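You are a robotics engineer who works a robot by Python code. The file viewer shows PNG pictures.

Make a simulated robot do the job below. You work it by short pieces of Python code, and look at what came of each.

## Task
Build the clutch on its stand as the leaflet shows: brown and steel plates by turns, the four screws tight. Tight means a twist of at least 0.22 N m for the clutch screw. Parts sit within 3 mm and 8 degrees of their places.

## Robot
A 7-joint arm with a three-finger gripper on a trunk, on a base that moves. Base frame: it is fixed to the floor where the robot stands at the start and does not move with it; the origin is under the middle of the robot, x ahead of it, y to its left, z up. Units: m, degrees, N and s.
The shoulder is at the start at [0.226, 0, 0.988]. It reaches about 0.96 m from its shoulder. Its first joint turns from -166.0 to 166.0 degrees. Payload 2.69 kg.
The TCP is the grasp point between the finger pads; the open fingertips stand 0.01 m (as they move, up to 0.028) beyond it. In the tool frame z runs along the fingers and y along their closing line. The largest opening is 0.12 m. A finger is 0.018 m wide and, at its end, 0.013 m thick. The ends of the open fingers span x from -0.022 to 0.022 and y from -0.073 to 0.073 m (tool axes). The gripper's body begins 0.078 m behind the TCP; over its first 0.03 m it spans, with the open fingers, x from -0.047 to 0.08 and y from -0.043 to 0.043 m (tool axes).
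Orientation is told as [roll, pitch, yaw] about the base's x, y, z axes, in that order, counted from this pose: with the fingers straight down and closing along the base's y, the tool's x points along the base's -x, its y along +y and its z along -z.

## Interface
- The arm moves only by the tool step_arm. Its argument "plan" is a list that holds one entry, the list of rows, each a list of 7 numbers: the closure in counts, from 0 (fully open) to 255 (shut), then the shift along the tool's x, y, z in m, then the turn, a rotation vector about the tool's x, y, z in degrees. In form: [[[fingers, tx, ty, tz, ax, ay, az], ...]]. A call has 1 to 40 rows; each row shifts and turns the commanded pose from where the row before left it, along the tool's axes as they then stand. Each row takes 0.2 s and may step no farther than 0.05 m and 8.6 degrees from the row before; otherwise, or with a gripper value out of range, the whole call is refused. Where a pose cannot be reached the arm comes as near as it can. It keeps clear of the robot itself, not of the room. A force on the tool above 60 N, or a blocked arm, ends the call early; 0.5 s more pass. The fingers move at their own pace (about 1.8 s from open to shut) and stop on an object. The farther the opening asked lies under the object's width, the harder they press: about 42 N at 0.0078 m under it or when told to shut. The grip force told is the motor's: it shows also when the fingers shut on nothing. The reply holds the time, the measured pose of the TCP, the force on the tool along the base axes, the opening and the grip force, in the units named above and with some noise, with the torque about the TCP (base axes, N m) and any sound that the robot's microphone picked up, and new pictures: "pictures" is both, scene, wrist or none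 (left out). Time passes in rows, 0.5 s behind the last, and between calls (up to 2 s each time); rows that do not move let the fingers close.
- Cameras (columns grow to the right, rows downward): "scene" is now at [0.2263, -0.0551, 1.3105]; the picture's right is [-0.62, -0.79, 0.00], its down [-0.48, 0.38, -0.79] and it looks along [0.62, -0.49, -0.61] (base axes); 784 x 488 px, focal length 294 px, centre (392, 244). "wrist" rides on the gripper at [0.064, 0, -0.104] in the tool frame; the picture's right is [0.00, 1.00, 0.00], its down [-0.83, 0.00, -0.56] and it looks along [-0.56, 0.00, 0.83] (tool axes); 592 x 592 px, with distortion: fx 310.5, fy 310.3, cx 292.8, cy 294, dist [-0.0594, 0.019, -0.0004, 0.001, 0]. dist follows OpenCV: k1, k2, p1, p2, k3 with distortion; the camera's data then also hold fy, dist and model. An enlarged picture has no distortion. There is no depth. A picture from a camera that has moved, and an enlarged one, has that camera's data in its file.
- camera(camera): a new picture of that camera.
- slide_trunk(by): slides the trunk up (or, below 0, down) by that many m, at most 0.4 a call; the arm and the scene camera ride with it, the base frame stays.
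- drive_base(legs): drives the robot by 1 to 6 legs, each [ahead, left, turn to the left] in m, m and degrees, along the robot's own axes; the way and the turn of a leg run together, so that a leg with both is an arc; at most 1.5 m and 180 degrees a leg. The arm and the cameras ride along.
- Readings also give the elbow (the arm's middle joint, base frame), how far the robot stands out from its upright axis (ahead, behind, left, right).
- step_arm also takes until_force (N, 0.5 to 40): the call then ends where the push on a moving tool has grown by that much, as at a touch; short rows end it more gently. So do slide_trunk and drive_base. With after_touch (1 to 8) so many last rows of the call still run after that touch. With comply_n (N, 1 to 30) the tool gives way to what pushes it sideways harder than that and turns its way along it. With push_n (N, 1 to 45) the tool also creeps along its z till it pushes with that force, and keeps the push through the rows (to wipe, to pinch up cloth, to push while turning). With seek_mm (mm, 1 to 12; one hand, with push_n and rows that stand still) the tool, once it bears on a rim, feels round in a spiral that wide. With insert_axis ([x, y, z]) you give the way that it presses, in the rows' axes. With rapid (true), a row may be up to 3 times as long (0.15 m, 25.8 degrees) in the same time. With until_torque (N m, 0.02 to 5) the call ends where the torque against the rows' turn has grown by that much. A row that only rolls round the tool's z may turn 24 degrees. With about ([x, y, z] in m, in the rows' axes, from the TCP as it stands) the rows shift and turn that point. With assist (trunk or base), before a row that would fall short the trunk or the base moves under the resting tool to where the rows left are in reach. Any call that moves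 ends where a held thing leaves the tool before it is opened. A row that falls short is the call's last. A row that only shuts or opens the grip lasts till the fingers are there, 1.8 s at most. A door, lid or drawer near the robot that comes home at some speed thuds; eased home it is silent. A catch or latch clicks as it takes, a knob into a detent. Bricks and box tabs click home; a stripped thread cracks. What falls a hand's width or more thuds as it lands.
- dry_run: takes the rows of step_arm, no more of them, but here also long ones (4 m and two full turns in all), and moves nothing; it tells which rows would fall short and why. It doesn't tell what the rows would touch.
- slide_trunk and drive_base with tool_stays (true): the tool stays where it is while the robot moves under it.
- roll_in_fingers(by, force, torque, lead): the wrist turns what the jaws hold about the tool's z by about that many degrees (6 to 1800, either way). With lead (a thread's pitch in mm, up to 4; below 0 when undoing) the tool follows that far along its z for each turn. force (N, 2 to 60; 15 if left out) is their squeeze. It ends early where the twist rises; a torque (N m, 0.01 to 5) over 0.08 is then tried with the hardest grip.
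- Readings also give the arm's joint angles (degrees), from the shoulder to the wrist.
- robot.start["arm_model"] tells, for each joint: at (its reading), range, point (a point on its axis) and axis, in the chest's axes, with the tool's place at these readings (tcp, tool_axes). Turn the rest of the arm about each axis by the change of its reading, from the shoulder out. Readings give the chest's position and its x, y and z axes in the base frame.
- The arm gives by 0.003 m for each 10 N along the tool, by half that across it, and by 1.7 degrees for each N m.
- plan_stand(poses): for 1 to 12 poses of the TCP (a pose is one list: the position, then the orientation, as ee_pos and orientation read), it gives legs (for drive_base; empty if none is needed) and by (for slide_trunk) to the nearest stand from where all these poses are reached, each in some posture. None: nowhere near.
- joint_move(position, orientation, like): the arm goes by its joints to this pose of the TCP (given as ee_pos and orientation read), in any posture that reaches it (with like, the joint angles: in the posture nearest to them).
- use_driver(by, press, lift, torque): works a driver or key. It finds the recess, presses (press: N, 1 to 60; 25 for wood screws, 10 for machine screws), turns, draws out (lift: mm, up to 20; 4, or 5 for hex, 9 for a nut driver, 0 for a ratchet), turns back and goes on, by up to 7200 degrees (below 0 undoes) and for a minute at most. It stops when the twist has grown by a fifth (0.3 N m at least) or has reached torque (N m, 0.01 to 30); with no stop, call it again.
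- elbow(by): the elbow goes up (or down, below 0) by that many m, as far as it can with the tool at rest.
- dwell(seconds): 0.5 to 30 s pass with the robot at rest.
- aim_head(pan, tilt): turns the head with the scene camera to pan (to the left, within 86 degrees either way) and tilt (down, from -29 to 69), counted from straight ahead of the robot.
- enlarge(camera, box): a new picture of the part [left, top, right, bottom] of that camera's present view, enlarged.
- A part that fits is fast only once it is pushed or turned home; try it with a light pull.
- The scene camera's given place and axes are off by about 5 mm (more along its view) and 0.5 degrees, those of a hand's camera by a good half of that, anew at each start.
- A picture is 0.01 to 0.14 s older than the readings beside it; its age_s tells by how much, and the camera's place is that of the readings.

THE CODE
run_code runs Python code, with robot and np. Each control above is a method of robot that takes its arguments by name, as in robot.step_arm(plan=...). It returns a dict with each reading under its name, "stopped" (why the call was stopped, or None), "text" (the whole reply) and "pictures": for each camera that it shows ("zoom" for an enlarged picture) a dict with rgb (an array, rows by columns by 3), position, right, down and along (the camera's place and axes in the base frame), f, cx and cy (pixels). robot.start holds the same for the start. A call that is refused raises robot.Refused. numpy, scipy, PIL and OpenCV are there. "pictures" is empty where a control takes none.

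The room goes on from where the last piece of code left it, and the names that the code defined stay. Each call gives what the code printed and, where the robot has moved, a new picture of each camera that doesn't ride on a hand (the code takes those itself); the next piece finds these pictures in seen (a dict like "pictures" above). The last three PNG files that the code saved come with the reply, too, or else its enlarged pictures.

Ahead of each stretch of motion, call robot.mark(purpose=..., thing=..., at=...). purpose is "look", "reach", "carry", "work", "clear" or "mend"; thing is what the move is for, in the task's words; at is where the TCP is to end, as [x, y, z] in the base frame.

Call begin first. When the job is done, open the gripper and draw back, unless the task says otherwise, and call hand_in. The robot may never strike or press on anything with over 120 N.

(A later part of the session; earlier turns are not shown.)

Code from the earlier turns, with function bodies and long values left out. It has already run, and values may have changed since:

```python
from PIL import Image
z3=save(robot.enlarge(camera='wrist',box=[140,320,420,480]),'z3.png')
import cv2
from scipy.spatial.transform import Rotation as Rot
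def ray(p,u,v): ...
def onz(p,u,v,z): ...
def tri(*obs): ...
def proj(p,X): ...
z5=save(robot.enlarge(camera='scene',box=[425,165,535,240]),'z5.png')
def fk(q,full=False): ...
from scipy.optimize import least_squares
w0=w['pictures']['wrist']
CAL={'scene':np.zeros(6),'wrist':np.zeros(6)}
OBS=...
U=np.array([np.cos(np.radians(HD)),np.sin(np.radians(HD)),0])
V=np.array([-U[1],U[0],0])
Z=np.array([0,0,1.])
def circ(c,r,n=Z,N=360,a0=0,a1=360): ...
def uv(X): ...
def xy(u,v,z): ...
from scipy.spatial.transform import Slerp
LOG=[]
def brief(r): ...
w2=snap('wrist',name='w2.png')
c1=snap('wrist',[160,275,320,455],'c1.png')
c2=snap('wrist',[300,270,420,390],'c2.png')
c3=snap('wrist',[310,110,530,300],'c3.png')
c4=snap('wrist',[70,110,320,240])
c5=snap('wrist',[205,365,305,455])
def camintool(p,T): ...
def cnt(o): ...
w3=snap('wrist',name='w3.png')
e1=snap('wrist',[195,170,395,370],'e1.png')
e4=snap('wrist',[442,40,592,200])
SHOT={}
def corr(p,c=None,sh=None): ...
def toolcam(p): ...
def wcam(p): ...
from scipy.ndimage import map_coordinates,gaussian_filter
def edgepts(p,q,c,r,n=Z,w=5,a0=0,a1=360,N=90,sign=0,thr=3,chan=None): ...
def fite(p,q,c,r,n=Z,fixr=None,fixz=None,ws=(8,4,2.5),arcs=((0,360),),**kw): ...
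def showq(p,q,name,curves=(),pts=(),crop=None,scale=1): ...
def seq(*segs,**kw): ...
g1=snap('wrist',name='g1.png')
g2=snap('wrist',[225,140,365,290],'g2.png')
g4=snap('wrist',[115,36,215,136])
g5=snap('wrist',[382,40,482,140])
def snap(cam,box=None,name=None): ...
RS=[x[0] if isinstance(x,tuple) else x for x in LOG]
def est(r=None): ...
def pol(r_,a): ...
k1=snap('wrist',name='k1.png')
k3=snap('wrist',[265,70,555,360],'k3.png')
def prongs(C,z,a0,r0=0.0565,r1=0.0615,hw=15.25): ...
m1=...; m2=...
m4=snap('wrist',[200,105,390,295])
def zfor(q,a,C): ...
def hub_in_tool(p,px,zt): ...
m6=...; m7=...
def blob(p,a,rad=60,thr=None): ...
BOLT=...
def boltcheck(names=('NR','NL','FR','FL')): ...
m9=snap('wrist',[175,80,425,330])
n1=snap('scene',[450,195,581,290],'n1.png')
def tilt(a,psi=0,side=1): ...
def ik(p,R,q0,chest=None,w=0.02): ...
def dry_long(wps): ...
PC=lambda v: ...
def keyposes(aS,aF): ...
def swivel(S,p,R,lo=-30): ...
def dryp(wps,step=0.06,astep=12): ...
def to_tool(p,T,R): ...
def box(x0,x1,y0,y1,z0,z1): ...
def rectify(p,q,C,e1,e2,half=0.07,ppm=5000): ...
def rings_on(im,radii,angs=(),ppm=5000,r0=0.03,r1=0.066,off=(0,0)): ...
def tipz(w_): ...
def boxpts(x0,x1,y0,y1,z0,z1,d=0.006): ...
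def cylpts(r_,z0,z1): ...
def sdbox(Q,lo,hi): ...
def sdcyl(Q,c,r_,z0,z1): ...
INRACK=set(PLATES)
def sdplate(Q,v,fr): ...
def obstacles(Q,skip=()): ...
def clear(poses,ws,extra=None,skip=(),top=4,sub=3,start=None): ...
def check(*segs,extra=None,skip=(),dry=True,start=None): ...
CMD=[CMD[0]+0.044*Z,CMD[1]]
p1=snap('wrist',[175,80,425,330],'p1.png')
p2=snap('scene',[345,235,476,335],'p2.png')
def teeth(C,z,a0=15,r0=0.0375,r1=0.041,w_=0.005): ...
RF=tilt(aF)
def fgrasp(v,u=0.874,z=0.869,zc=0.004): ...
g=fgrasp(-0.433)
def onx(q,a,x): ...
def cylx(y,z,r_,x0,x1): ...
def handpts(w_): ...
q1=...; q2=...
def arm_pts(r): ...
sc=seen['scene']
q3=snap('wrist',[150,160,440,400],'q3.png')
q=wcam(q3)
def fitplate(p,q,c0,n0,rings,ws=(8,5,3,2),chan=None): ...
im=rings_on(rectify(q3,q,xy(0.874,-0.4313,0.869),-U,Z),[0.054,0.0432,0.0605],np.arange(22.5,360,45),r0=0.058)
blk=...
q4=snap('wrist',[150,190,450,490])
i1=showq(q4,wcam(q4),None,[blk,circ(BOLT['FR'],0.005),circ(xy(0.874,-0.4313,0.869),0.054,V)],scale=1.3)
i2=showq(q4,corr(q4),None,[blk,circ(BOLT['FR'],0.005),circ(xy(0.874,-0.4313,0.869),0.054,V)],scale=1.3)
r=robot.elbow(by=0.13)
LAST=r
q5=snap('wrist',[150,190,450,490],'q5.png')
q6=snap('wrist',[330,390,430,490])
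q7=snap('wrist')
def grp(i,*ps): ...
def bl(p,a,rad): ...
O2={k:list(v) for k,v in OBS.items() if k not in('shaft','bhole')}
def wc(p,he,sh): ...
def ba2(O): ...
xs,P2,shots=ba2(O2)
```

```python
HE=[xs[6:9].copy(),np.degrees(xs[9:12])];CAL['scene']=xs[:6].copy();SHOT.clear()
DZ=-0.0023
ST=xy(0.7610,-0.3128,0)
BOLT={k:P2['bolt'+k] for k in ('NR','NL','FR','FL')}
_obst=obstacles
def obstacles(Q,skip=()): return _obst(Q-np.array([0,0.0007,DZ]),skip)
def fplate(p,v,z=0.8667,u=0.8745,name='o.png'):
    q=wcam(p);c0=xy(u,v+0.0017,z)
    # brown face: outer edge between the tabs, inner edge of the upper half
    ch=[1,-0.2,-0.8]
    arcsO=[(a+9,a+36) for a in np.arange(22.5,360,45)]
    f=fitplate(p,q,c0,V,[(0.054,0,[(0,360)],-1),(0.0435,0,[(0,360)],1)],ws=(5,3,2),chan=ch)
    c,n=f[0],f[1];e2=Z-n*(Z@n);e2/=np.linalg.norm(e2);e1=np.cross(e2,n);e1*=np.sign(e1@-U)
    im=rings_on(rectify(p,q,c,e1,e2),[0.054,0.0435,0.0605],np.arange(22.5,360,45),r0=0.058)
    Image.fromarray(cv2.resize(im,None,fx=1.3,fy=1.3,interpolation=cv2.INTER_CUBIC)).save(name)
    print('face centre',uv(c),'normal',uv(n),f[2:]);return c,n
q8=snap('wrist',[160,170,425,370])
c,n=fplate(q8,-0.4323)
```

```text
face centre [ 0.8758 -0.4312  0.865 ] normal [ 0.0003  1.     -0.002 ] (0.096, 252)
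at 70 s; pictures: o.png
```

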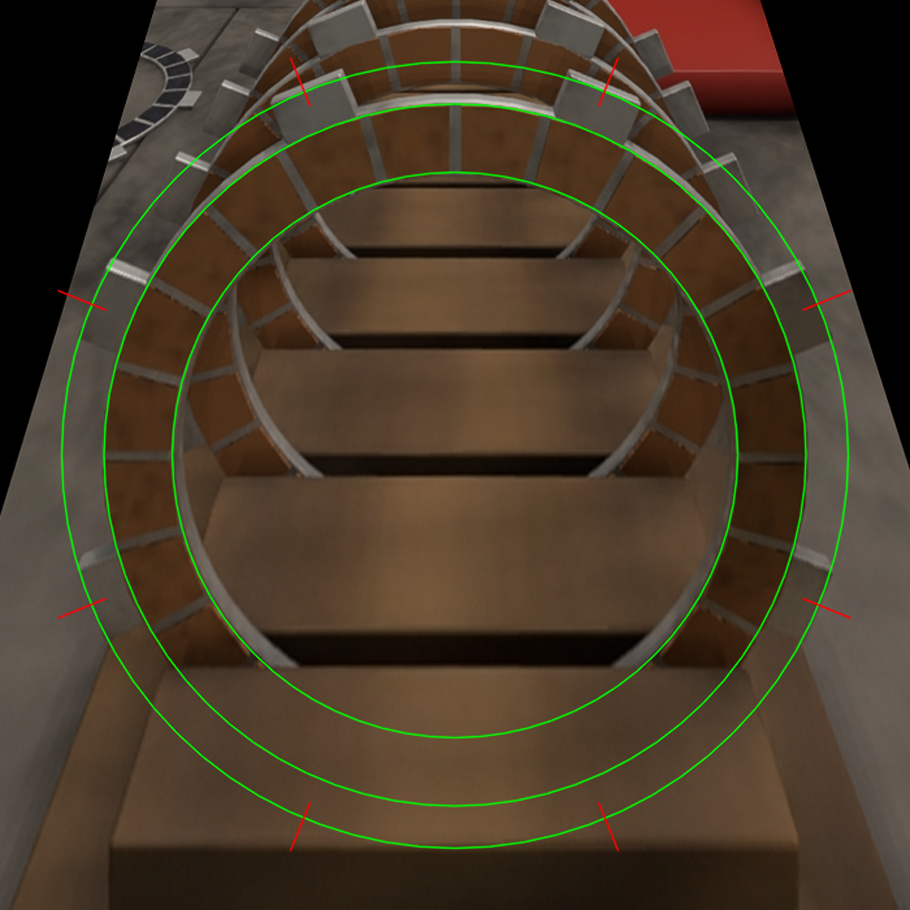

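```python
ZCF=0.0058
def cmd_for(target,k=1.0):
    """command that should bring the measured pose to target"""
    return target+k*(CMD[0]-est()[0])
cF=c-0.0016*V
g0=cF-RF@np.array([0,0,ZCF]);g=g0-0.002*U
off=0.7*(CMD[0]-est()[0]);print(uv(off),uv(g))
segs=(([(g0+off+0.009*V+0.017*Z,RF),(g0+off+0.004*V+0.008*Z,RF),(g0+off+0.001*V+0.002*Z-0.0005*U,RF),(g+off,RF)],0,0.005),('still',None,1))
check(*segs)
r=seq(*segs,until_force=6);print('elbow',uv(r['elbow']))
q9=snap('wrist',[120,150,470,400],'q9.png')
T,R=est();print('plate in tool',R.T@(cF-T))
c2_,n2_=fplate(q9,-0.4328,0.865,0.8758);print(R.T@(c2_-0.0016*V-T))
```

```text
[-0.     -0.0011  0.0005] [ 0.8738 -0.4272  0.8662]
9 rows; clearance mm [(-0.1, 'F1', 5), (3.4, 'basket', 2), (9.8, 'board', 8), (15.4, 'F2', 8)] every row is in reach
t 72.2 uvz [ 0.8735 -0.4286  0.8669] ori [0.3, 78.1, 70.8] F [-0.2, 0.0, 0.1] T [0.01, 0.0, 0.03] open 0.1201 gf 0.1 q [-70.6, 79.1, 100.0, 110.6, 24.6, 50.7, 87.2] stopped None
  > joints allow a turn about the tool's z of: [110.0, -320.0]
  fk [ 0.8727 -0.4277  0.8666] fk-cmd mm [-1.1  0.6 -0.1] read-cmd [-0.3 -0.3  0.2] deg [-0.2   0.15 -0.19] chest [0.2104, -0.4217, 1.0309]
elbow [0.5802 0.0036 0.9567]
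plate in tool [-0.0006 -0.003   0.0052]
face centre [ 0.8755 -0.4318  0.8646] normal [ 0.0033  1.     -0.005 ] (0.09, 254)
[-0.0008 -0.0027  0.0058]
at 72 s; pictures: scene, q9.png, o.png
```

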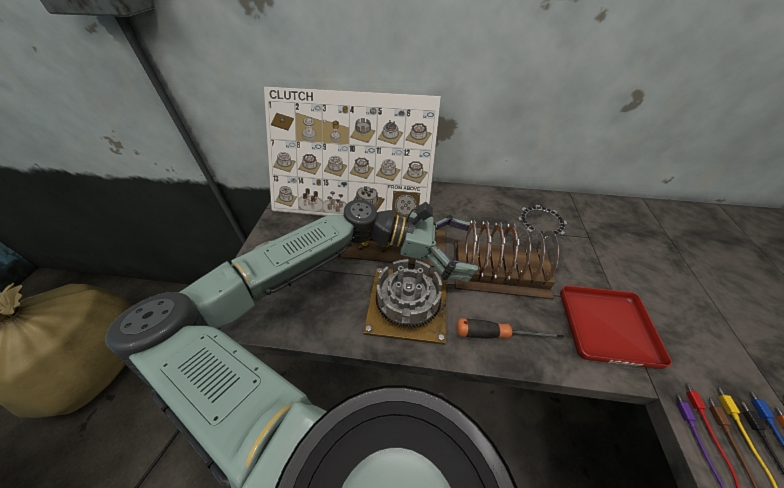

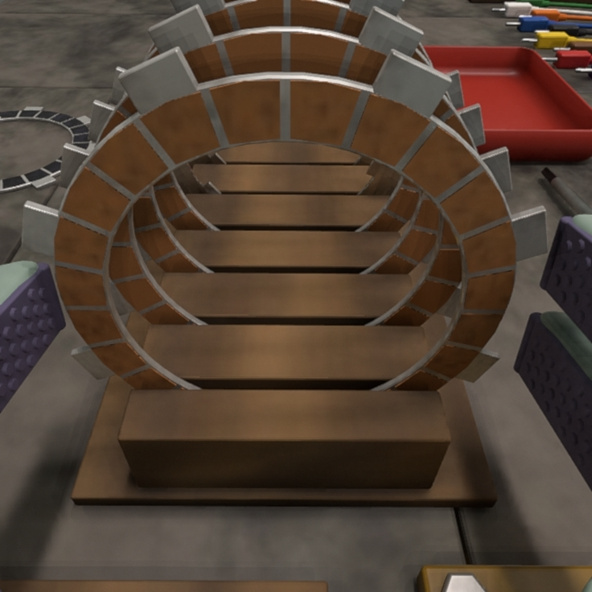

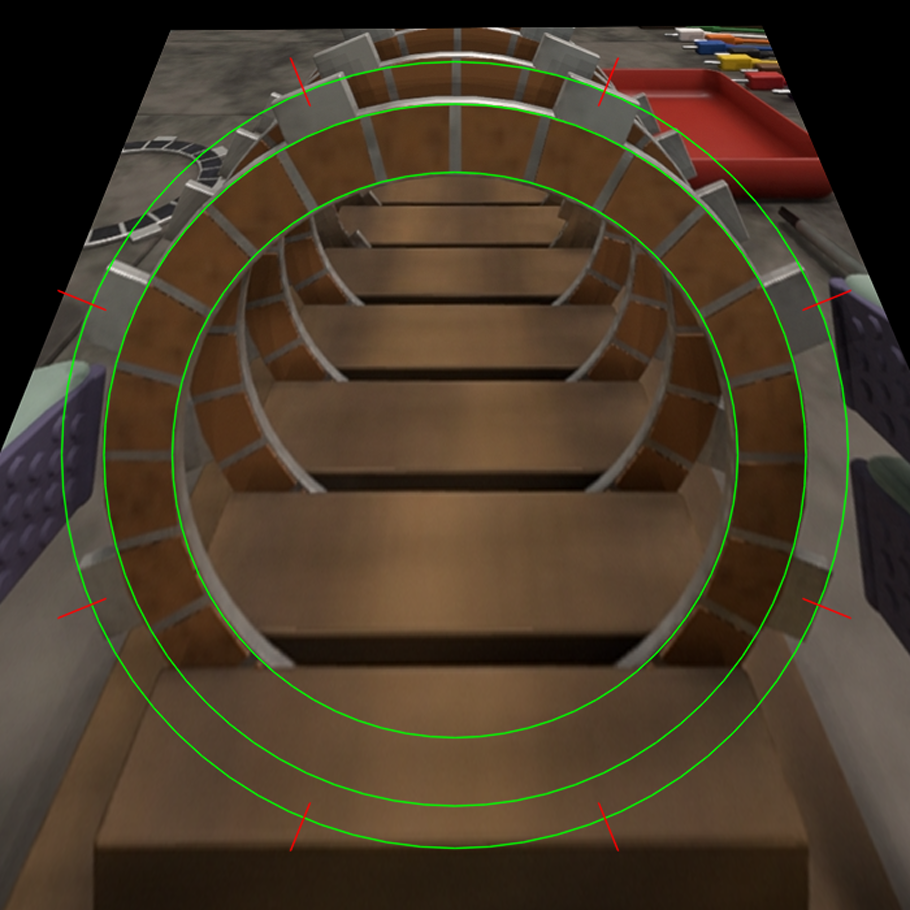

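```python
r=seq(([(CMD[0]+xy(0.0007,-0.0004,-0.0005),RF)],0,0.004),('grip',cnt(0.1065),1),('still',None,1))
q10=snap('wrist',[110,150,480,400],'q10.png')
T,R=est()
c2_,n2_=fplate(q10,-0.4328,0.865,0.8758);print(R.T@(c2_-0.0016*V-T),R.T@n2_)
q11=snap('scene',[420,215,520,310],'q11.png')
```

```text
t 73.6 uvz [ 0.8733 -0.4281  0.8656] ori [0.6, 78.3, 70.9] F [-0.6, 0.4, 0.3] T [0.02, 0.02, 0.05] open 0.1132 gf 25.5 q [-70.4, 79.1, 100.0, 110.3, 24.6, 50.8, 87.2] stopped None
  > mean force: [-0.13, 0.13, 0.48]
  > joints allow a turn about the tool's z of: [110.0, -320.0]
  fk [ 0.8741 -0.4276  0.8659] fk-cmd mm [-0.5  1.1 -0.3] read-cmd [-1.2  0.5 -0.6] deg [-0.12  0.19 -0.2 ] chest [0.2104, -0.4217, 1.0309]
face centre [ 0.8761 -0.4314  0.8647] normal [ 0.001   1.     -0.0059] (0.08, 253)
[ 0.     -0.0022  0.0054] [-0.2099  0.0037 -0.9777]
at 74 s; pictures: scene, q10.png, o.png, q11.png
```

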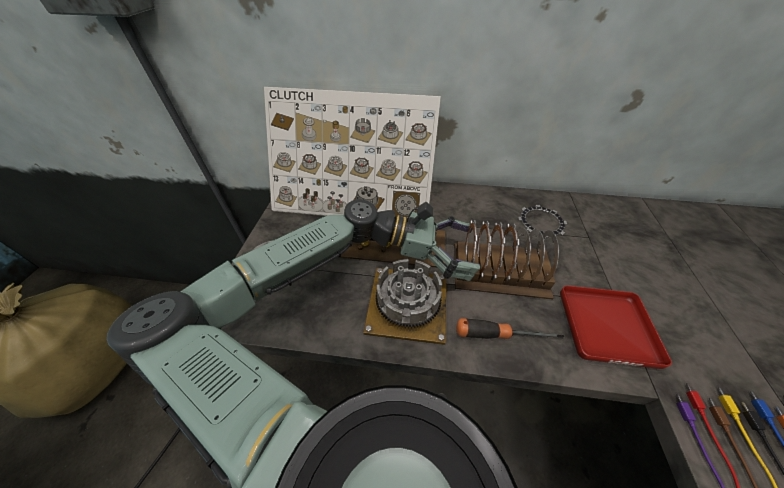

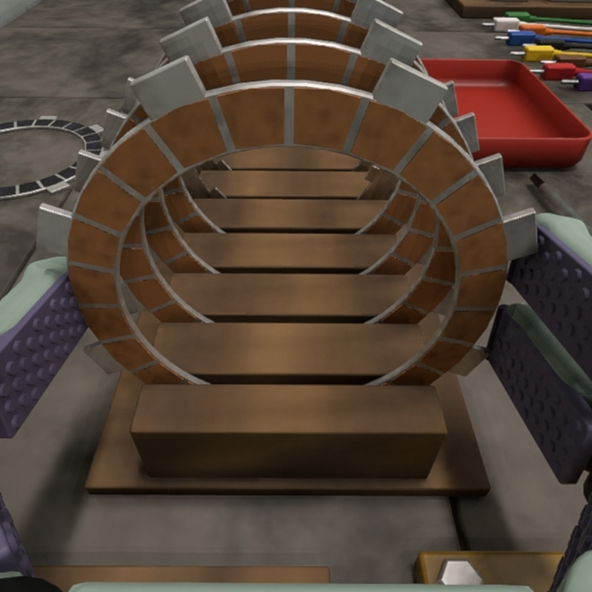

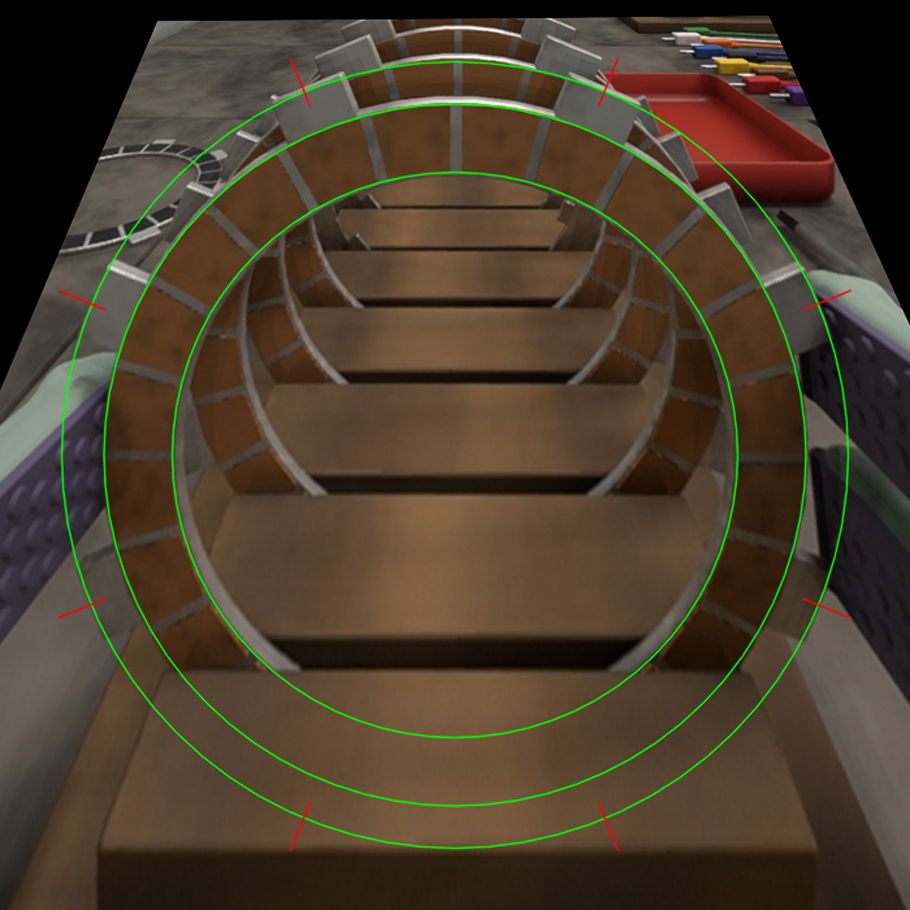

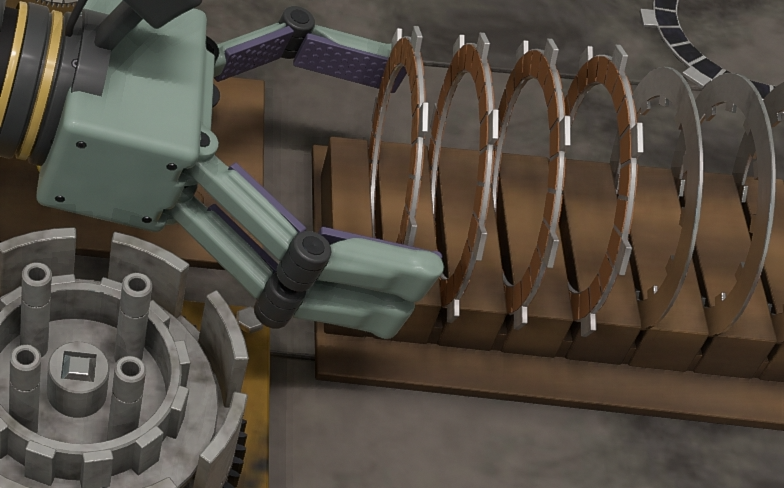

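```python
def pframe(n,e):
    n=n/np.linalg.norm(n);e=e-n*(e@n);e/=np.linalg.norm(e);return np.stack([e,np.cross(n,e),n],1)
def place_pose(ct,Ft,centre,ang):
    """tool pose that lays the held plate flat at centre with its e-axis at ang from U"""
    R=pframe(Z,pol(1,ang))@Ft.T
    return centre-R@ct,R
def platepts(ct,Ft,fr=True):
    out=[]
    for a in np.arange(0,360,5.625):
        ro=0.0605 if fr and abs(a%45-22.5)<6 else 0.054
        for r_ in (ro,0.0435 if fr else 0.0385,0.049):
            for h in (-0.0017,0.0017): out.append(ct+Ft@np.array([r_*np.cos(np.radians(a)),r_*np.sin(np.radians(a)),h]))
    return np.array(out)
ct=R.T@(c2_-0.0016*V-T);Ft=pframe(R.T@n2_,R.T@(-U))
INRACK.discard('F1')
Tp,Rp=place_pose(ct,Ft,ST+0.905*Z,157.5);print(uv(Tp),uv(Rp[:,2]))
def between(R1,R2,t): return Slerp([0,1],Rot.from_matrix([R1,R2]))(t).as_matrix()
p0=CMD[0];offS=xy(0.0012,-0.001,0)
lift=([(p0+0.036*Z,RF)],None,0.009)
carry=([(p0+xy(-0.008,0.012,0.07),between(RF,Rp,0.15)),(xy(0.82,-0.365,0.955),between(RF,Rp,0.6)),(Tp+offS+xy(0.006,-0.004,0.018),Rp),(Tp+offS+0.008*Z,Rp)],None,0.025,7)
fin=([(Tp+offS,Rp)],None,0.004)
check(lift,extra=platepts(ct,Ft),dry=False)
c_,ok=check(carry,fin,extra=platepts(ct,Ft),start=(p0+0.036*Z,RF),dry=False)
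c2,ok=check(lift,carry,fin)
if ok and c_>4:
    robot.mark(purpose='carry',thing='brown plate',at=list(Tp-0.021*Z))
    r=seq(lift,carry,fin,('still',None,1));print('elbow',uv(r['elbow']))
    r1=snap('wrist',[110,120,480,420],'r1.png')
    r2=snap('scene',[345,235,476,335],'r2.png')
```

```text
[ 0.7585 -0.313   0.9103] [ 0.0765  0.1955 -0.9777]
6 rows; clearance mm [(-19.0, 'block', 1), (1.9, 'rackbase', 0), (8.0, 'basket', 0), (8.9, 'table', 0)] 
20 rows; clearance mm [(10.9, 'block', 0), (11.5, 'posts', 19), (16.8, 'F2', 0), (19.8, 'basket', 19)] 
26 rows; clearance mm [(8.0, 'basket', 0), (9.7, 'F2', 0), (10.2, 'board', 0), (10.8, 'block', 0)] every row is in reach
t 79.1 uvz [ 0.7578 -0.3144  0.909 ] ori [0.1, -11.8, 48.0] F [0.2, 0.4, -0.8] T [0.01, 0.0, 0.02] open 0.1132 gf 25.1 q [-65.2, 109.1, 74.9, 138.1, 73.8, 94.6, 40.4] stopped None
  > joints allow a turn about the tool's z of: [130.0, -100.0]
  fk [ 0.7577 -0.3133  0.911 ] fk-cmd mm [-2.1  0.7  0.7] read-cmd [-1.9 -0.4 -1.3] deg [-0.24  0.12 -0.19] chest [0.2115, -0.4217, 1.0284]
elbow [ 0.5977 -0.0254  1.1528]
at 79 s; pictures: scene, r1.png, r2.png
```

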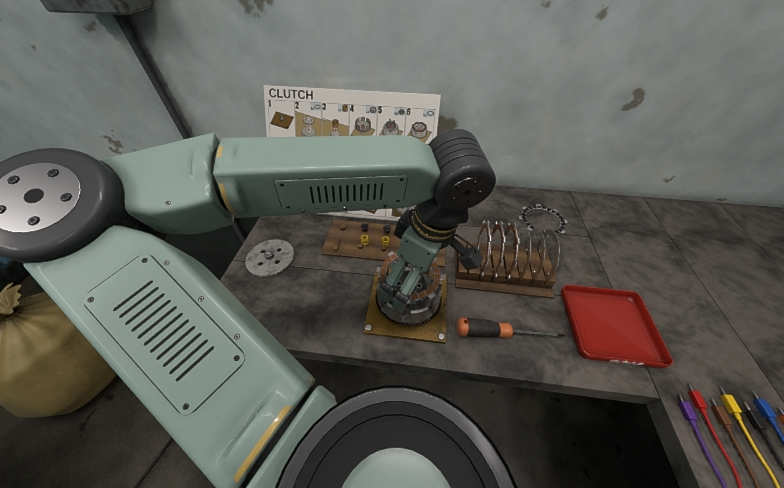

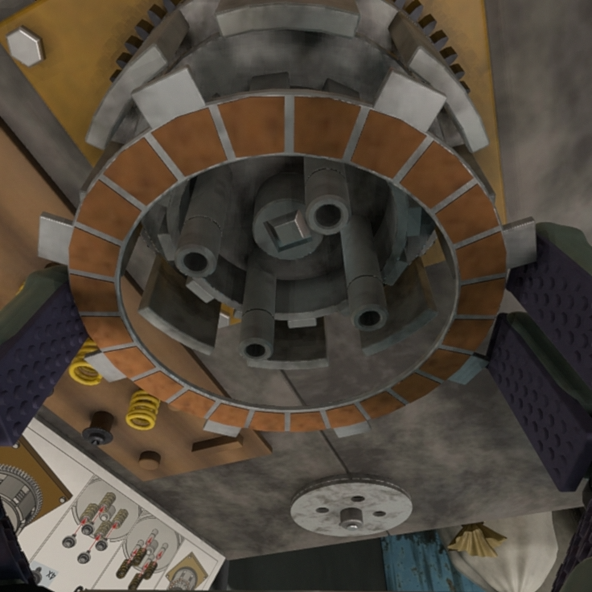

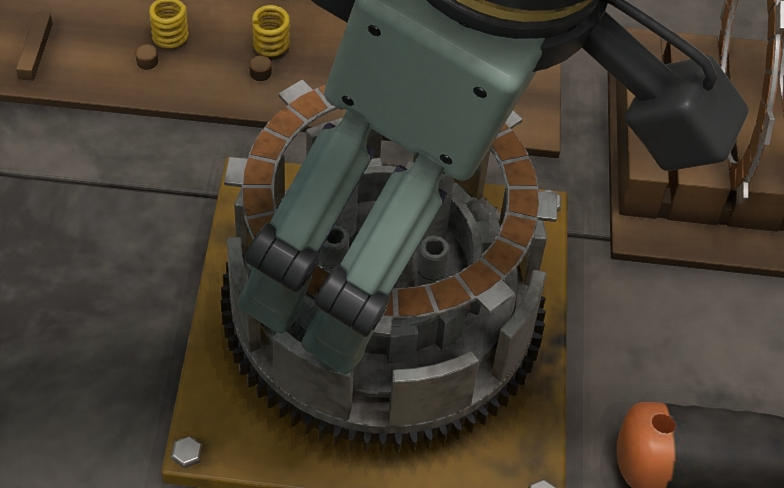

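```python
ZP=0.8958;ZB=0.8722
def posts_fit(p,use=(0,1,2,3),z=None):
    z=z or ZP;q=wcam(p);PP=[];A=[]
    for k in use:
        a=45+90*k;c0=ST+z*Z+pol(0.026,a)
        x=fite(p,q,c0,0.0031,fixz=z,fixr=0.0031,ws=(7,4,3,2),sign=1,thr=1.5);PP.append(x[0][:3]);A.append(a)
    PP=np.array(PP);M=np.array([pol(0.026,a) for a in A])
    C=(PP-M).mean(0);a_=PP-PP.mean(0);b_=M-M.mean(0)
    ang=np.degrees(np.arctan2(np.cross(b_,a_)[:,2].sum(),(a_*b_).sum()));sc=np.sqrt((a_**2).sum()/(b_**2).sum())
    print('posts centre',uv(C),'turn',round(ang,2),'scale',round(sc,4),'res',np.round(np.linalg.norm(PP-M-C,axis=1)*1000,2));return C,ang
def held_F(p,ct,Ft):
    q=toolcam(p);ch=[1,-0.2,-0.8]
    f=fitplate(p,q,ct+0.0016*Ft[:,2],Ft[:,2],[(0.054,0,[(0,360)],-1),(0.0435,0,[(0,360)],1)],ws=(5,3,2),chan=ch)
    F_=pframe(f[1],Ft[:,0])
    # turn from the 24 grooves
    im=p['rgb'].astype(float)@np.array(ch);t=np.radians(np.arange(0,360,0.25));s_=0
    for r_ in (0.047,0.049,0.051):
        m=proj(q,f[0]+r_*(np.outer(np.cos(t),F_[:,0])+np.outer(np.sin(t),F_[:,1])));s_=s_+map_coordinates(im,[m[:,1],m[:,0]],order=1,mode='nearest')
    s_=s_-gaussian_filter(s_,20,mode='wrap');ph=np.degrees(np.angle((-s_*np.exp(24j*t)).sum()))/24
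    F_=pframe(f[1],F_[:,0]*np.cos(np.radians(ph))+F_[:,1]*np.sin(np.radians(ph)))
    print('plate in tool',f[0]-0.0016*f[1],f[1],'turn',round(ph,2),f[2:]);return f[0]-0.0016*f[1],F_
def tabs(C,F_):
    return [np.array([C+F_@np.array([r_*np.cos(a)-w_*np.sin(a),r_*np.sin(a)+w_*np.cos(a),0.001]) for r_,w_ in ((0.054,0.006),(0.0605,0.006),(0.0605,-0.006),(0.054,-0.006))]) for a in np.radians(np.arange(22.5,360,45))]
Cp,_=posts_fit(r1)
ct,Ft=held_F(r1,ct,Ft);T,R=est();cw=T+R@ct;Fw=R@Ft
print('plate',uv(cw),'normal',uv(Fw[:,2]),'ang',np.degrees(np.arctan2(*uv(Fw[:,0])[1::-1])))
C=Cp*np.array([1,1,0])
_=showq(r1,wcam(r1),'o.png',prongs(C,ZB,22.5,0.057)+tabs(cw,Fw),scale=1.7)
```

```text
posts centre [ 0.7611 -0.3119  0.8958] turn -0.25 scale 1.0085 res [0.25 0.29 0.26 0.25]
plate in tool [-0.0001 -0.0022  0.0053] [-0.2022  0.0036 -0.9793] turn -0.28 (0.104, 340)
plate [ 0.7602 -0.3132  0.9056] normal [-0.0025 -0.0022  1.    ] ang 156.9862142722505
at 79 s; pictures: o.png
```

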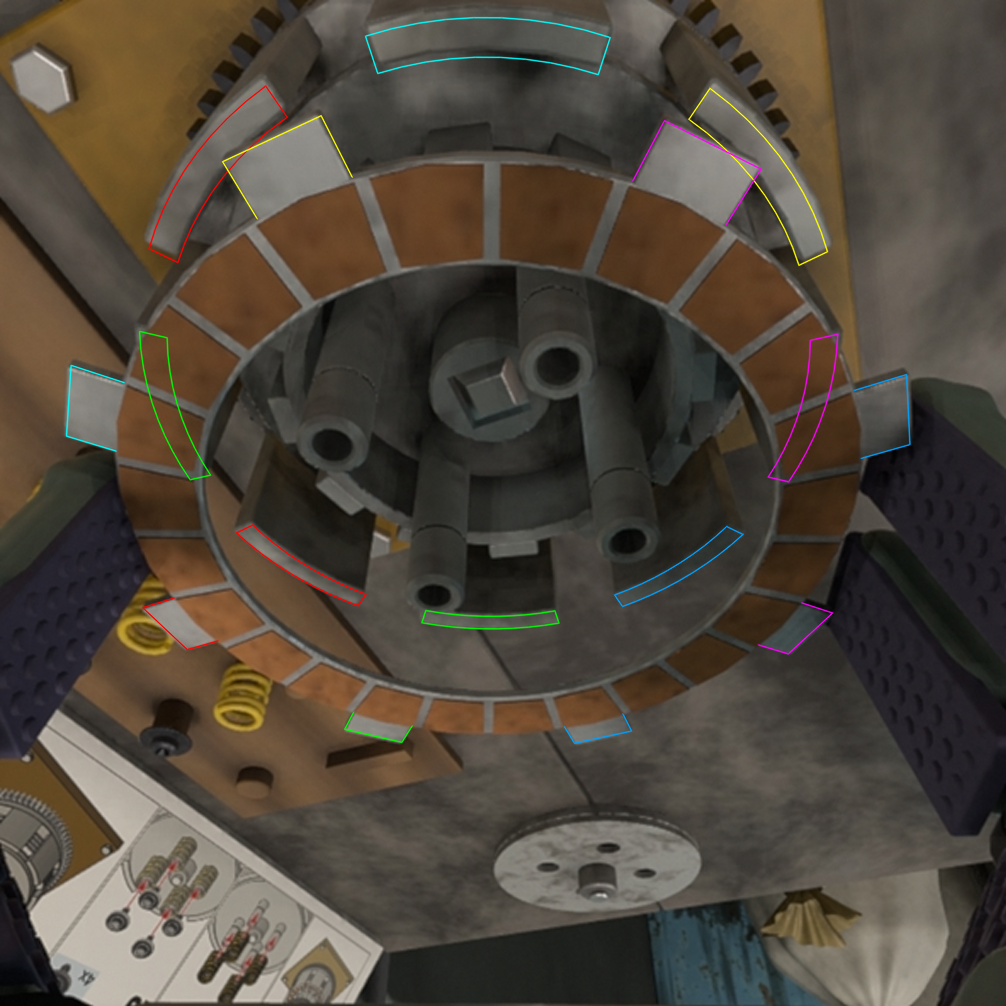

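```python
def rotz(a): return Rot.from_rotvec(Z*np.radians(a)).as_matrix()
def shift_cmd(cw,target,dyaw=0,dR=None):
    """command that moves the held centre cw to target, turned by dyaw"""
    T,R=est();dR=rotz(dyaw) if dR is None else dR
    Tn=target+dR@(T-cw)
    return CMD[0]+(Tn-T),dR@CMD[1]
c,Rc=shift_cmd(cw,xy(0.7608,-0.3127,cw[2]),0.3)
r=seq(([(c-0.012*Z,Rc)],None,0.005),([(c-0.024*Z,Rc)],None,0.002),until_force=2.5)
r3=snap('wrist',[110,120,480,420],'r3.png')
r4=snap('scene',[345,235,476,335],'r4.png')
Cp,_=posts_fit(r3,z=0.8964)
ct,Ft=held_F(r3,ct,Ft);T,R=est();cw=T+R@ct;Fw=R@Ft
print('plate',uv(cw),'normal',uv(Fw[:,2]),'ang',np.degrees(np.arctan2(*uv(Fw[:,0])[1::-1])))
C=Cp*np.array([1,1,0])
_=showq(r3,wcam(r3),'o.png',prongs(C,ZB,22.5,0.057)+tabs(cw,Fw),scale=1.7)
```

```text
t 82.0 uvz [ 0.7601 -0.3132  0.8896] ori [0.1, -11.8, 48.0] F [-0.7, 1.1, 0.9] T [0.04, 0.1, -0.03] open 0.1132 gf 25.2 q [-64.8, 107.9, 78.4, 138.9, 77.0, 93.0, 39.8] stopped stopped in row 12: the force on the tool changed by as much as was asked; the commanded pose now lies on the row's line, as far along as the tool got
  > joints allow a turn about the tool's z of: [130.0, -210.0]
  > stopped in row 12: the force on the tool changed by as much as was asked; the commanded pose now lies on the row's line, as far along as the tool got
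  fk [ 0.7597 -0.3122  0.8903] fk-cmd mm [-0.6  1.3  0. ] read-cmd [-0.2  0.3 -0.7] deg [-0.37  0.23 -0.43] chest [0.2115, -0.4217, 1.0284]
posts centre [ 0.7617 -0.3127  0.8964] turn -0.23 scale 1.0048 res [0.19 0.18 0.16 0.16]
plate in tool [-0.0001 -0.0022  0.0053] [-0.2016  0.0043 -0.9795] turn -0.01 (0.104, 344)
plate [ 0.7623 -0.3121  0.885 ] normal [-0.0028 -0.0009  1.    ] ang 157.00537432949275
at 82 s; pictures: scene, r3.png, r4.png, o.png
```

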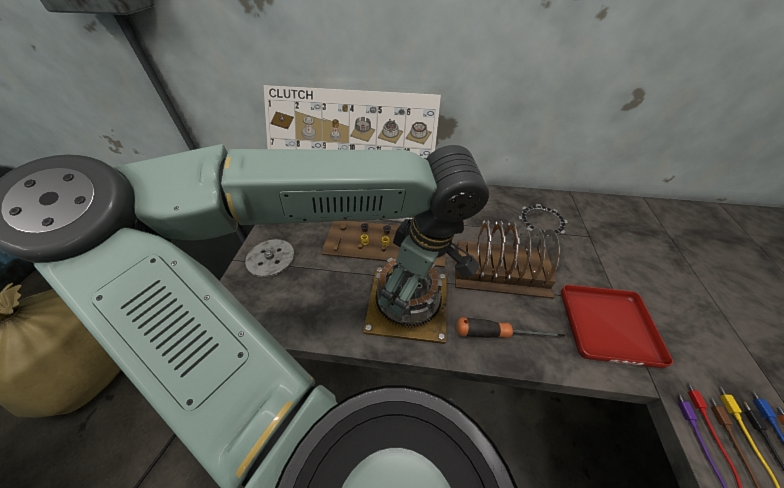

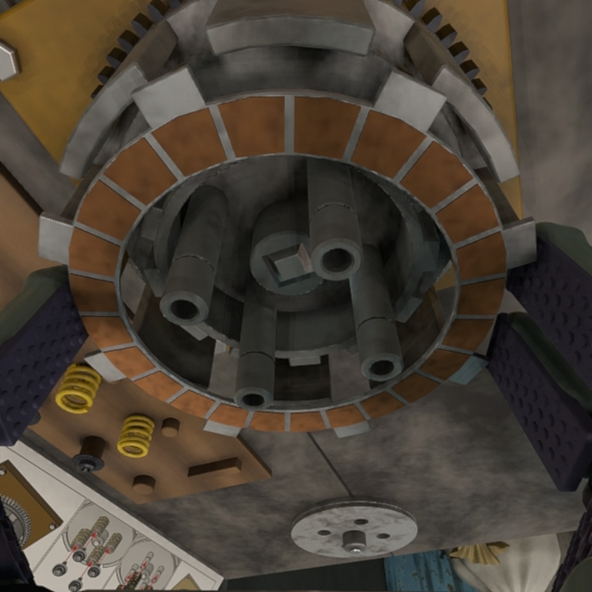

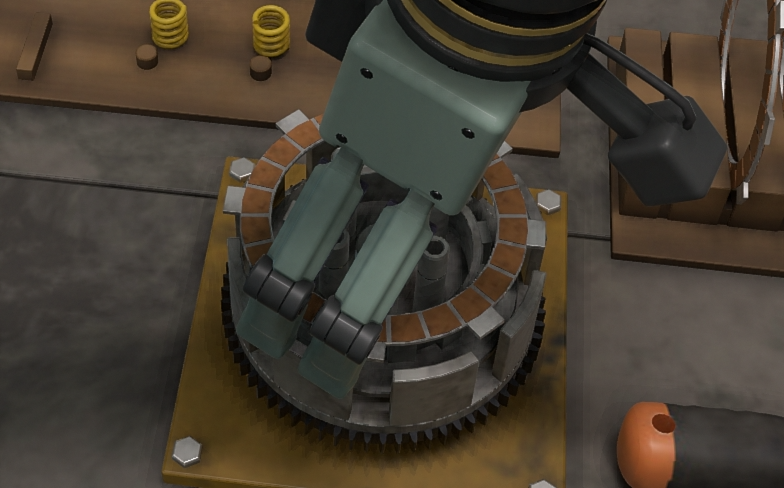

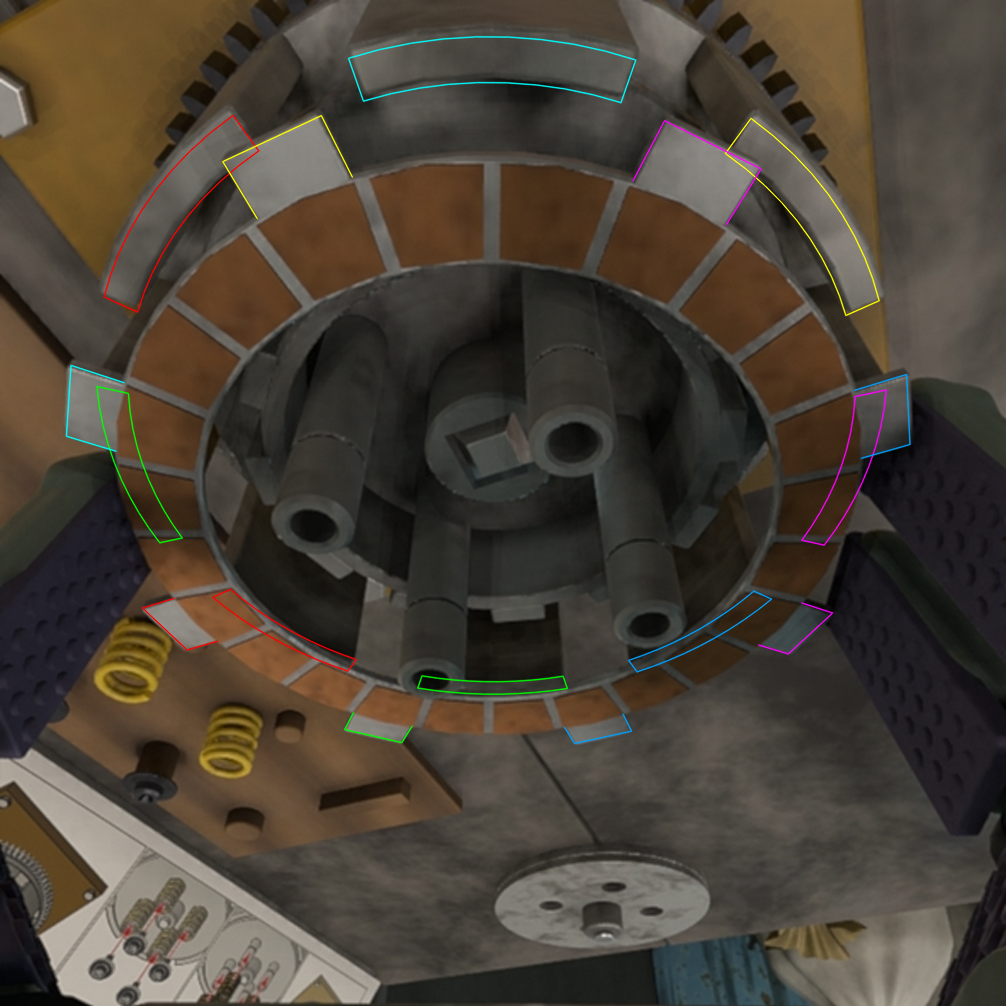

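```python
r=seq(([(CMD[0]+xy(-0.0007,-0.0007,0.0007),CMD[1])],None,0.004),('still',None,1),('grip',0,1),('still',None,1))
r5=snap('wrist',[110,120,480,420],'r5.png')
r6=snap('scene',[345,235,476,335],'r6.png')
```

```text
t 83.1 uvz [ 0.7602 -0.3137  0.8896] ori [0.0, -11.8, 48.6] F [0.0, 0.1, 1.0] T [0.03, 0.0, -0.02] open 0.1203 gf 0.0 q [-64.7, 108.0, 78.4, 138.9, 76.9, 93.0, 39.3] stopped None
  > mean force: [0.31, -0.17, 0.06]
  > joints allow a turn about the tool's z of: [130.0, -210.0]
  fk [ 0.7594 -0.3127  0.8904] fk-cmd mm [-0.2  1.5 -0.6] read-cmd [ 0.6  0.5 -1.4] deg [-0.35  0.19 -0.03] chest [0.2115, -0.4217, 1.0284]
at 83 s; pictures: scene, r5.png, r6.png
```

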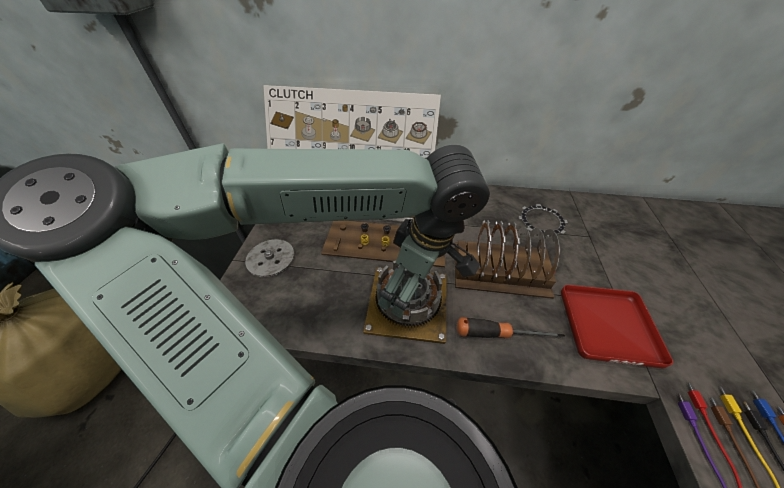

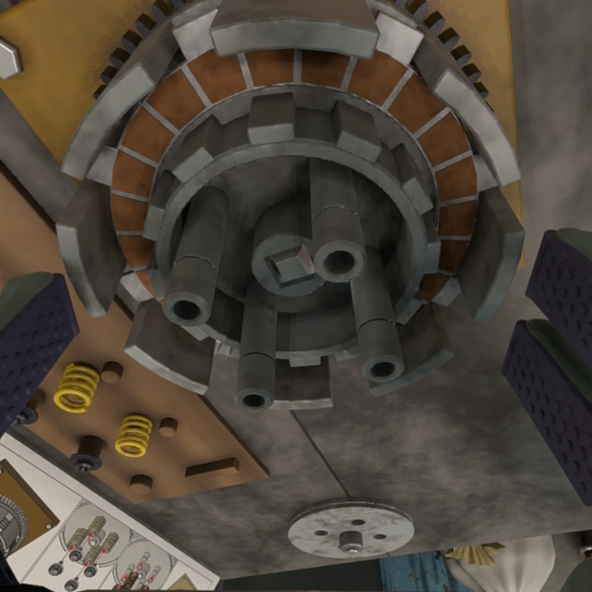

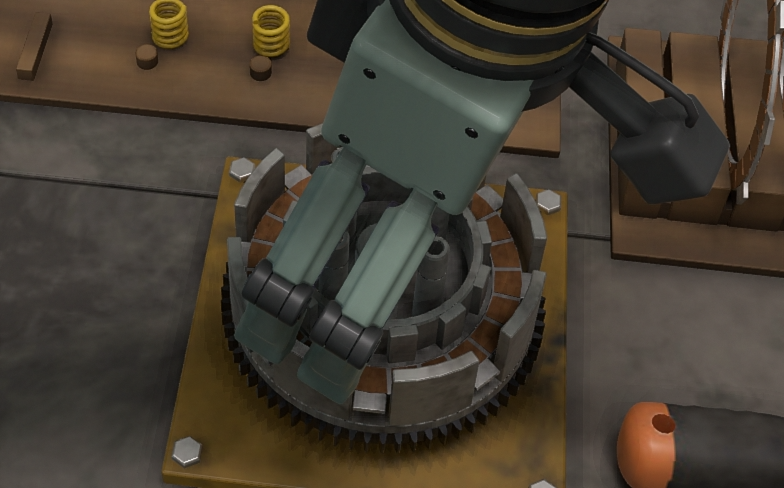

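```python
sc=seen['scene'];sc['cam']='scene';print('tray',[uv(onz(corr(sc),*a,0.818)) for a in [(561,287),(637,292),(671,364),(584,363)]])
def sgrasp(v,a,psi,u=0.8755,z=0.8635):
    R_=tilt(-a,psi);zc=0.0145-0.0042/np.tan(np.radians(a))-0.001/np.sin(np.radians(a))-0.0018
    return xy(u,v,z)-zc*R_[:,2],R_,zc
def s_path(v,a,psi):
    g,R_,zc=sgrasp(v,a,psi);hov=g-0.024*R_[:,2]-0.002*V;p0=CMD[0]
    return g,R_,(([(p0+xy(0.004,0,0.04),CMD[1]),(xy(0.82,-0.41,0.972),tilt(-8,psi/3)),(xy(0.87,v+0.02,0.968),tilt(-14,psi/2)),(xy(0.874,v-0.045,0.925),tilt(-a*0.65,psi)),(hov-0.008*R_[:,2],R_)],0,0.03,6),([(hov,R_)],None,0.004))
for a,psi in ((55,-4.5),(60,-4.5),(63,-4.5),(60,-12),(65,-12)):
    for v in (-0.590,-0.538):
        g,R_,segs=s_path(v,a,psi);print(a,psi,v,end=' ')
        check(*segs,([(g,R_)],None,0.012),([(g+0.03*Z,R_)],None,0.015),skip=('S1','S2','S3'))
```

```text
tray [array([ 0.8309, -0.6275,  0.818 ]), array([ 0.8385, -0.7805,  0.818 ]), array([ 0.6908, -0.777 ,  0.818 ]), array([ 0.6732, -0.6275,  0.818 ])]
55 -4.5 -0.59 32 rows; clearance mm [(11.3, 'basket', 0), (13.0, 'block', 27), (23.3, 'tray', 26), (27.9, 'posts', 0)] every row is in reach
55 -4.5 -0.538 31 rows; clearance mm [(11.1, 'basket', 0), (11.9, 'F4', 28), (13.0, 'block', 26), (27.9, 'posts', 0)] every row is in reach
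60 -4.5 -0.59 33 rows; clearance mm [(11.3, 'basket', 0), (12.7, 'block', 28), (22.7, 'tray', 27), (27.9, 'posts', 0)] would fall short: row 21 (row 21: joint 3, 6 at its end (1 is at the shoulder); short by 0.003 m and 2.0 degrees; another posture of the arm reaches the last pose; with assist the robot looks for a place from which the rows are in reach)
60 -4.5 -0.538 31 rows; clearance mm [(11.4, 'basket', 0), (12.7, 'block', 26), (13.9, 'F4', 27), (25.6, 'tray', 26)] every row is in reach
63 -4.5 -0.59 33 rows; clearance mm [(11.4, 'basket', 0), (12.6, 'block', 28), (22.2, 'tray', 26), (27.9, 'posts', 0)] would fall short: row 20 (row 20: joint 3, 6 at its end (1 is at the shoulder); short by 0.008 m and 4.0 degrees; another posture of the arm reaches the last pose; with assist the robot looks for a place from which the rows are in reach)
63 -4.5 -0.538 32 rows; clearance mm [(11.2, 'basket', 0), (12.6, 'block', 27), (15.2, 'F4', 28), (23.3, 'tray', 27)] every row is in reach
60 -12 -0.59 33 rows; clearance mm [(8.4, 'block', 28), (11.3, 'basket', 0), (14.6, 'tray', 26), (23.0, 'rackbase', 28)] every row is in reach
60 -12 -0.538 31 rows; clearance mm [(8.4, 'block', 26), (11.4, 'basket', 0), (14.3, 'F4', 28), (23.0, 'rackbase', 26)] every row is in reach
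65 -12 -0.59 34 rows; clearance mm [(8.3, 'block', 30), (11.3, 'basket', 0), (13.4, 'tray', 27), (22.3, 'rackbase', 29)] would fall short: row 21 (row 21: joint 3, 6 at its end (1 is at the shoulder); short by 0.006 m and 4.0 degrees; another posture of the arm reaches the last pose; with assist the robot looks for a place from which the rows are in reach)
65 -12 -0.538 32 rows; clearance mm [(8.3, 'block', 28), (11.4, 'basket', 0), (16.3, 'F4', 29), (22.3, 'rackbase', 27)] every row is in reach
at 83 s; pictures: scene
```

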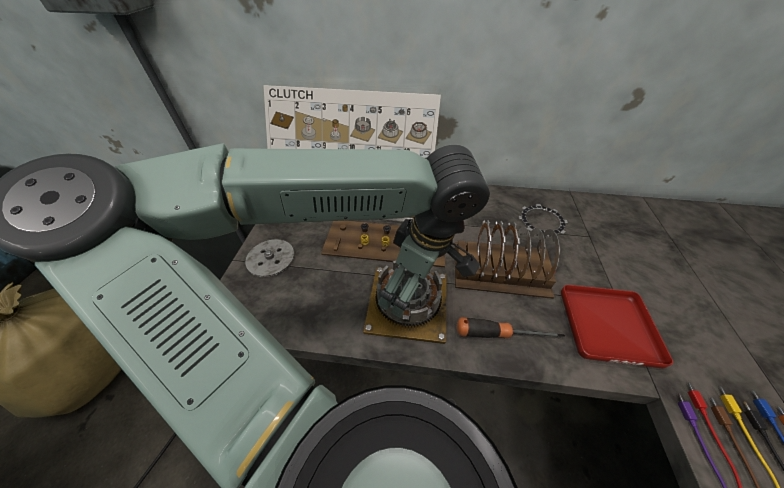

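```python
aS,psiS=57,-4.5
g,RSg,segs=s_path(-0.590,aS,psiS)
c_,ok=check(*segs)
if ok and c_>4:
    robot.mark(purpose='reach',thing='steel plate',at=list(g))
    r=seq(*segs,('still',None,1));print('elbow',uv(r['elbow']))
    t1=snap('wrist',name='t1.png')
```

```text
24 rows; clearance mm [(11.4, 'basket', 0), (14.6, 'S3', 23), (25.8, 'block', 23), (27.9, 'posts', 0)] every row is in reach
t 88.2 uvz [ 0.8733 -0.6199  0.8799] ori [-8.2, -56.6, 77.2] F [0.5, 0.0, 0.1] T [0.0, 0.0, 0.0] open 0.1203 gf 0.0 q [33.2, 114.8, 143.1, 63.7, 61.0, 114.9, 19.0] stopped None
  > joints allow a turn about the tool's z of: [150.0, -190.0]
  fk [ 0.8727 -0.6192  0.8785] fk-cmd mm [-1.4  0.3 -2.8] read-cmd [-0.8 -0.4 -1.4] deg [-0.03  0.03 -0.39] chest [0.2114, -0.422, 1.0237]
elbow [ 0.7161 -0.5185  1.1492]
at 88 s; pictures: scene, t1.png
```

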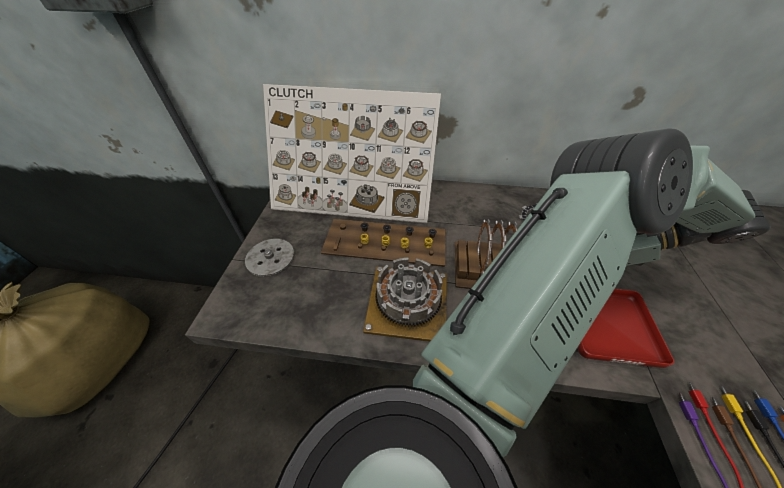

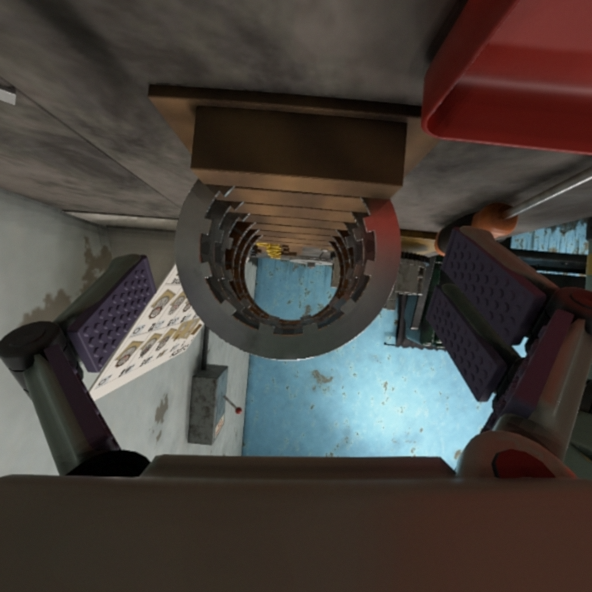

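```python
def steel_outline(c,F_,a0,hw=0.0036,r0=0.0385,r1=0.042):
    out=[circ(c,0.054,F_[:,2])]
    for a in np.radians(np.arange(a0,a0+360,30)):
        e=F_[:,0]*np.cos(a)+F_[:,1]*np.sin(a);f_=np.cross(F_[:,2],e)
        out.append(np.array([c+r1*e+hw*f_,c+r0*e+hw*f_,c+r0*e-hw*f_,c+r1*e-hw*f_]))
    return out
t2=snap('wrist',[160,120,420,380],'t2.png');q=wcam(t2)
f=fitplate(t2,q,xy(0.8755,-0.591,0.8635),-V,[(0.054,0,[(0,360)],0)],ws=(8,5,3,2));print(uv(f[0]),uv(f[1]),f[2:])
cS,nS=f[0],f[1]
e2=Z-nS*(Z@nS);e2/=np.linalg.norm(e2);e1=np.cross(e2,nS);e1*=np.sign(e1@-U)
im=rings_on(rectify(t2,q,cS,e1,e2,half=0.06,ppm=7000),[0.054,0.042,0.0385],np.arange(7.5,360,30),ppm=7000,r0=0.034,r1=0.038)
Image.fromarray(np.clip(im.astype(float)*1.5,0,255).astype(np.uint8)).save('o.png')
```

```text
[ 0.8781 -0.5938  0.8599] [ 0.0063 -1.     -0.0054] (0.05, 116)
at 88 s; pictures: t2.png, o.png
```

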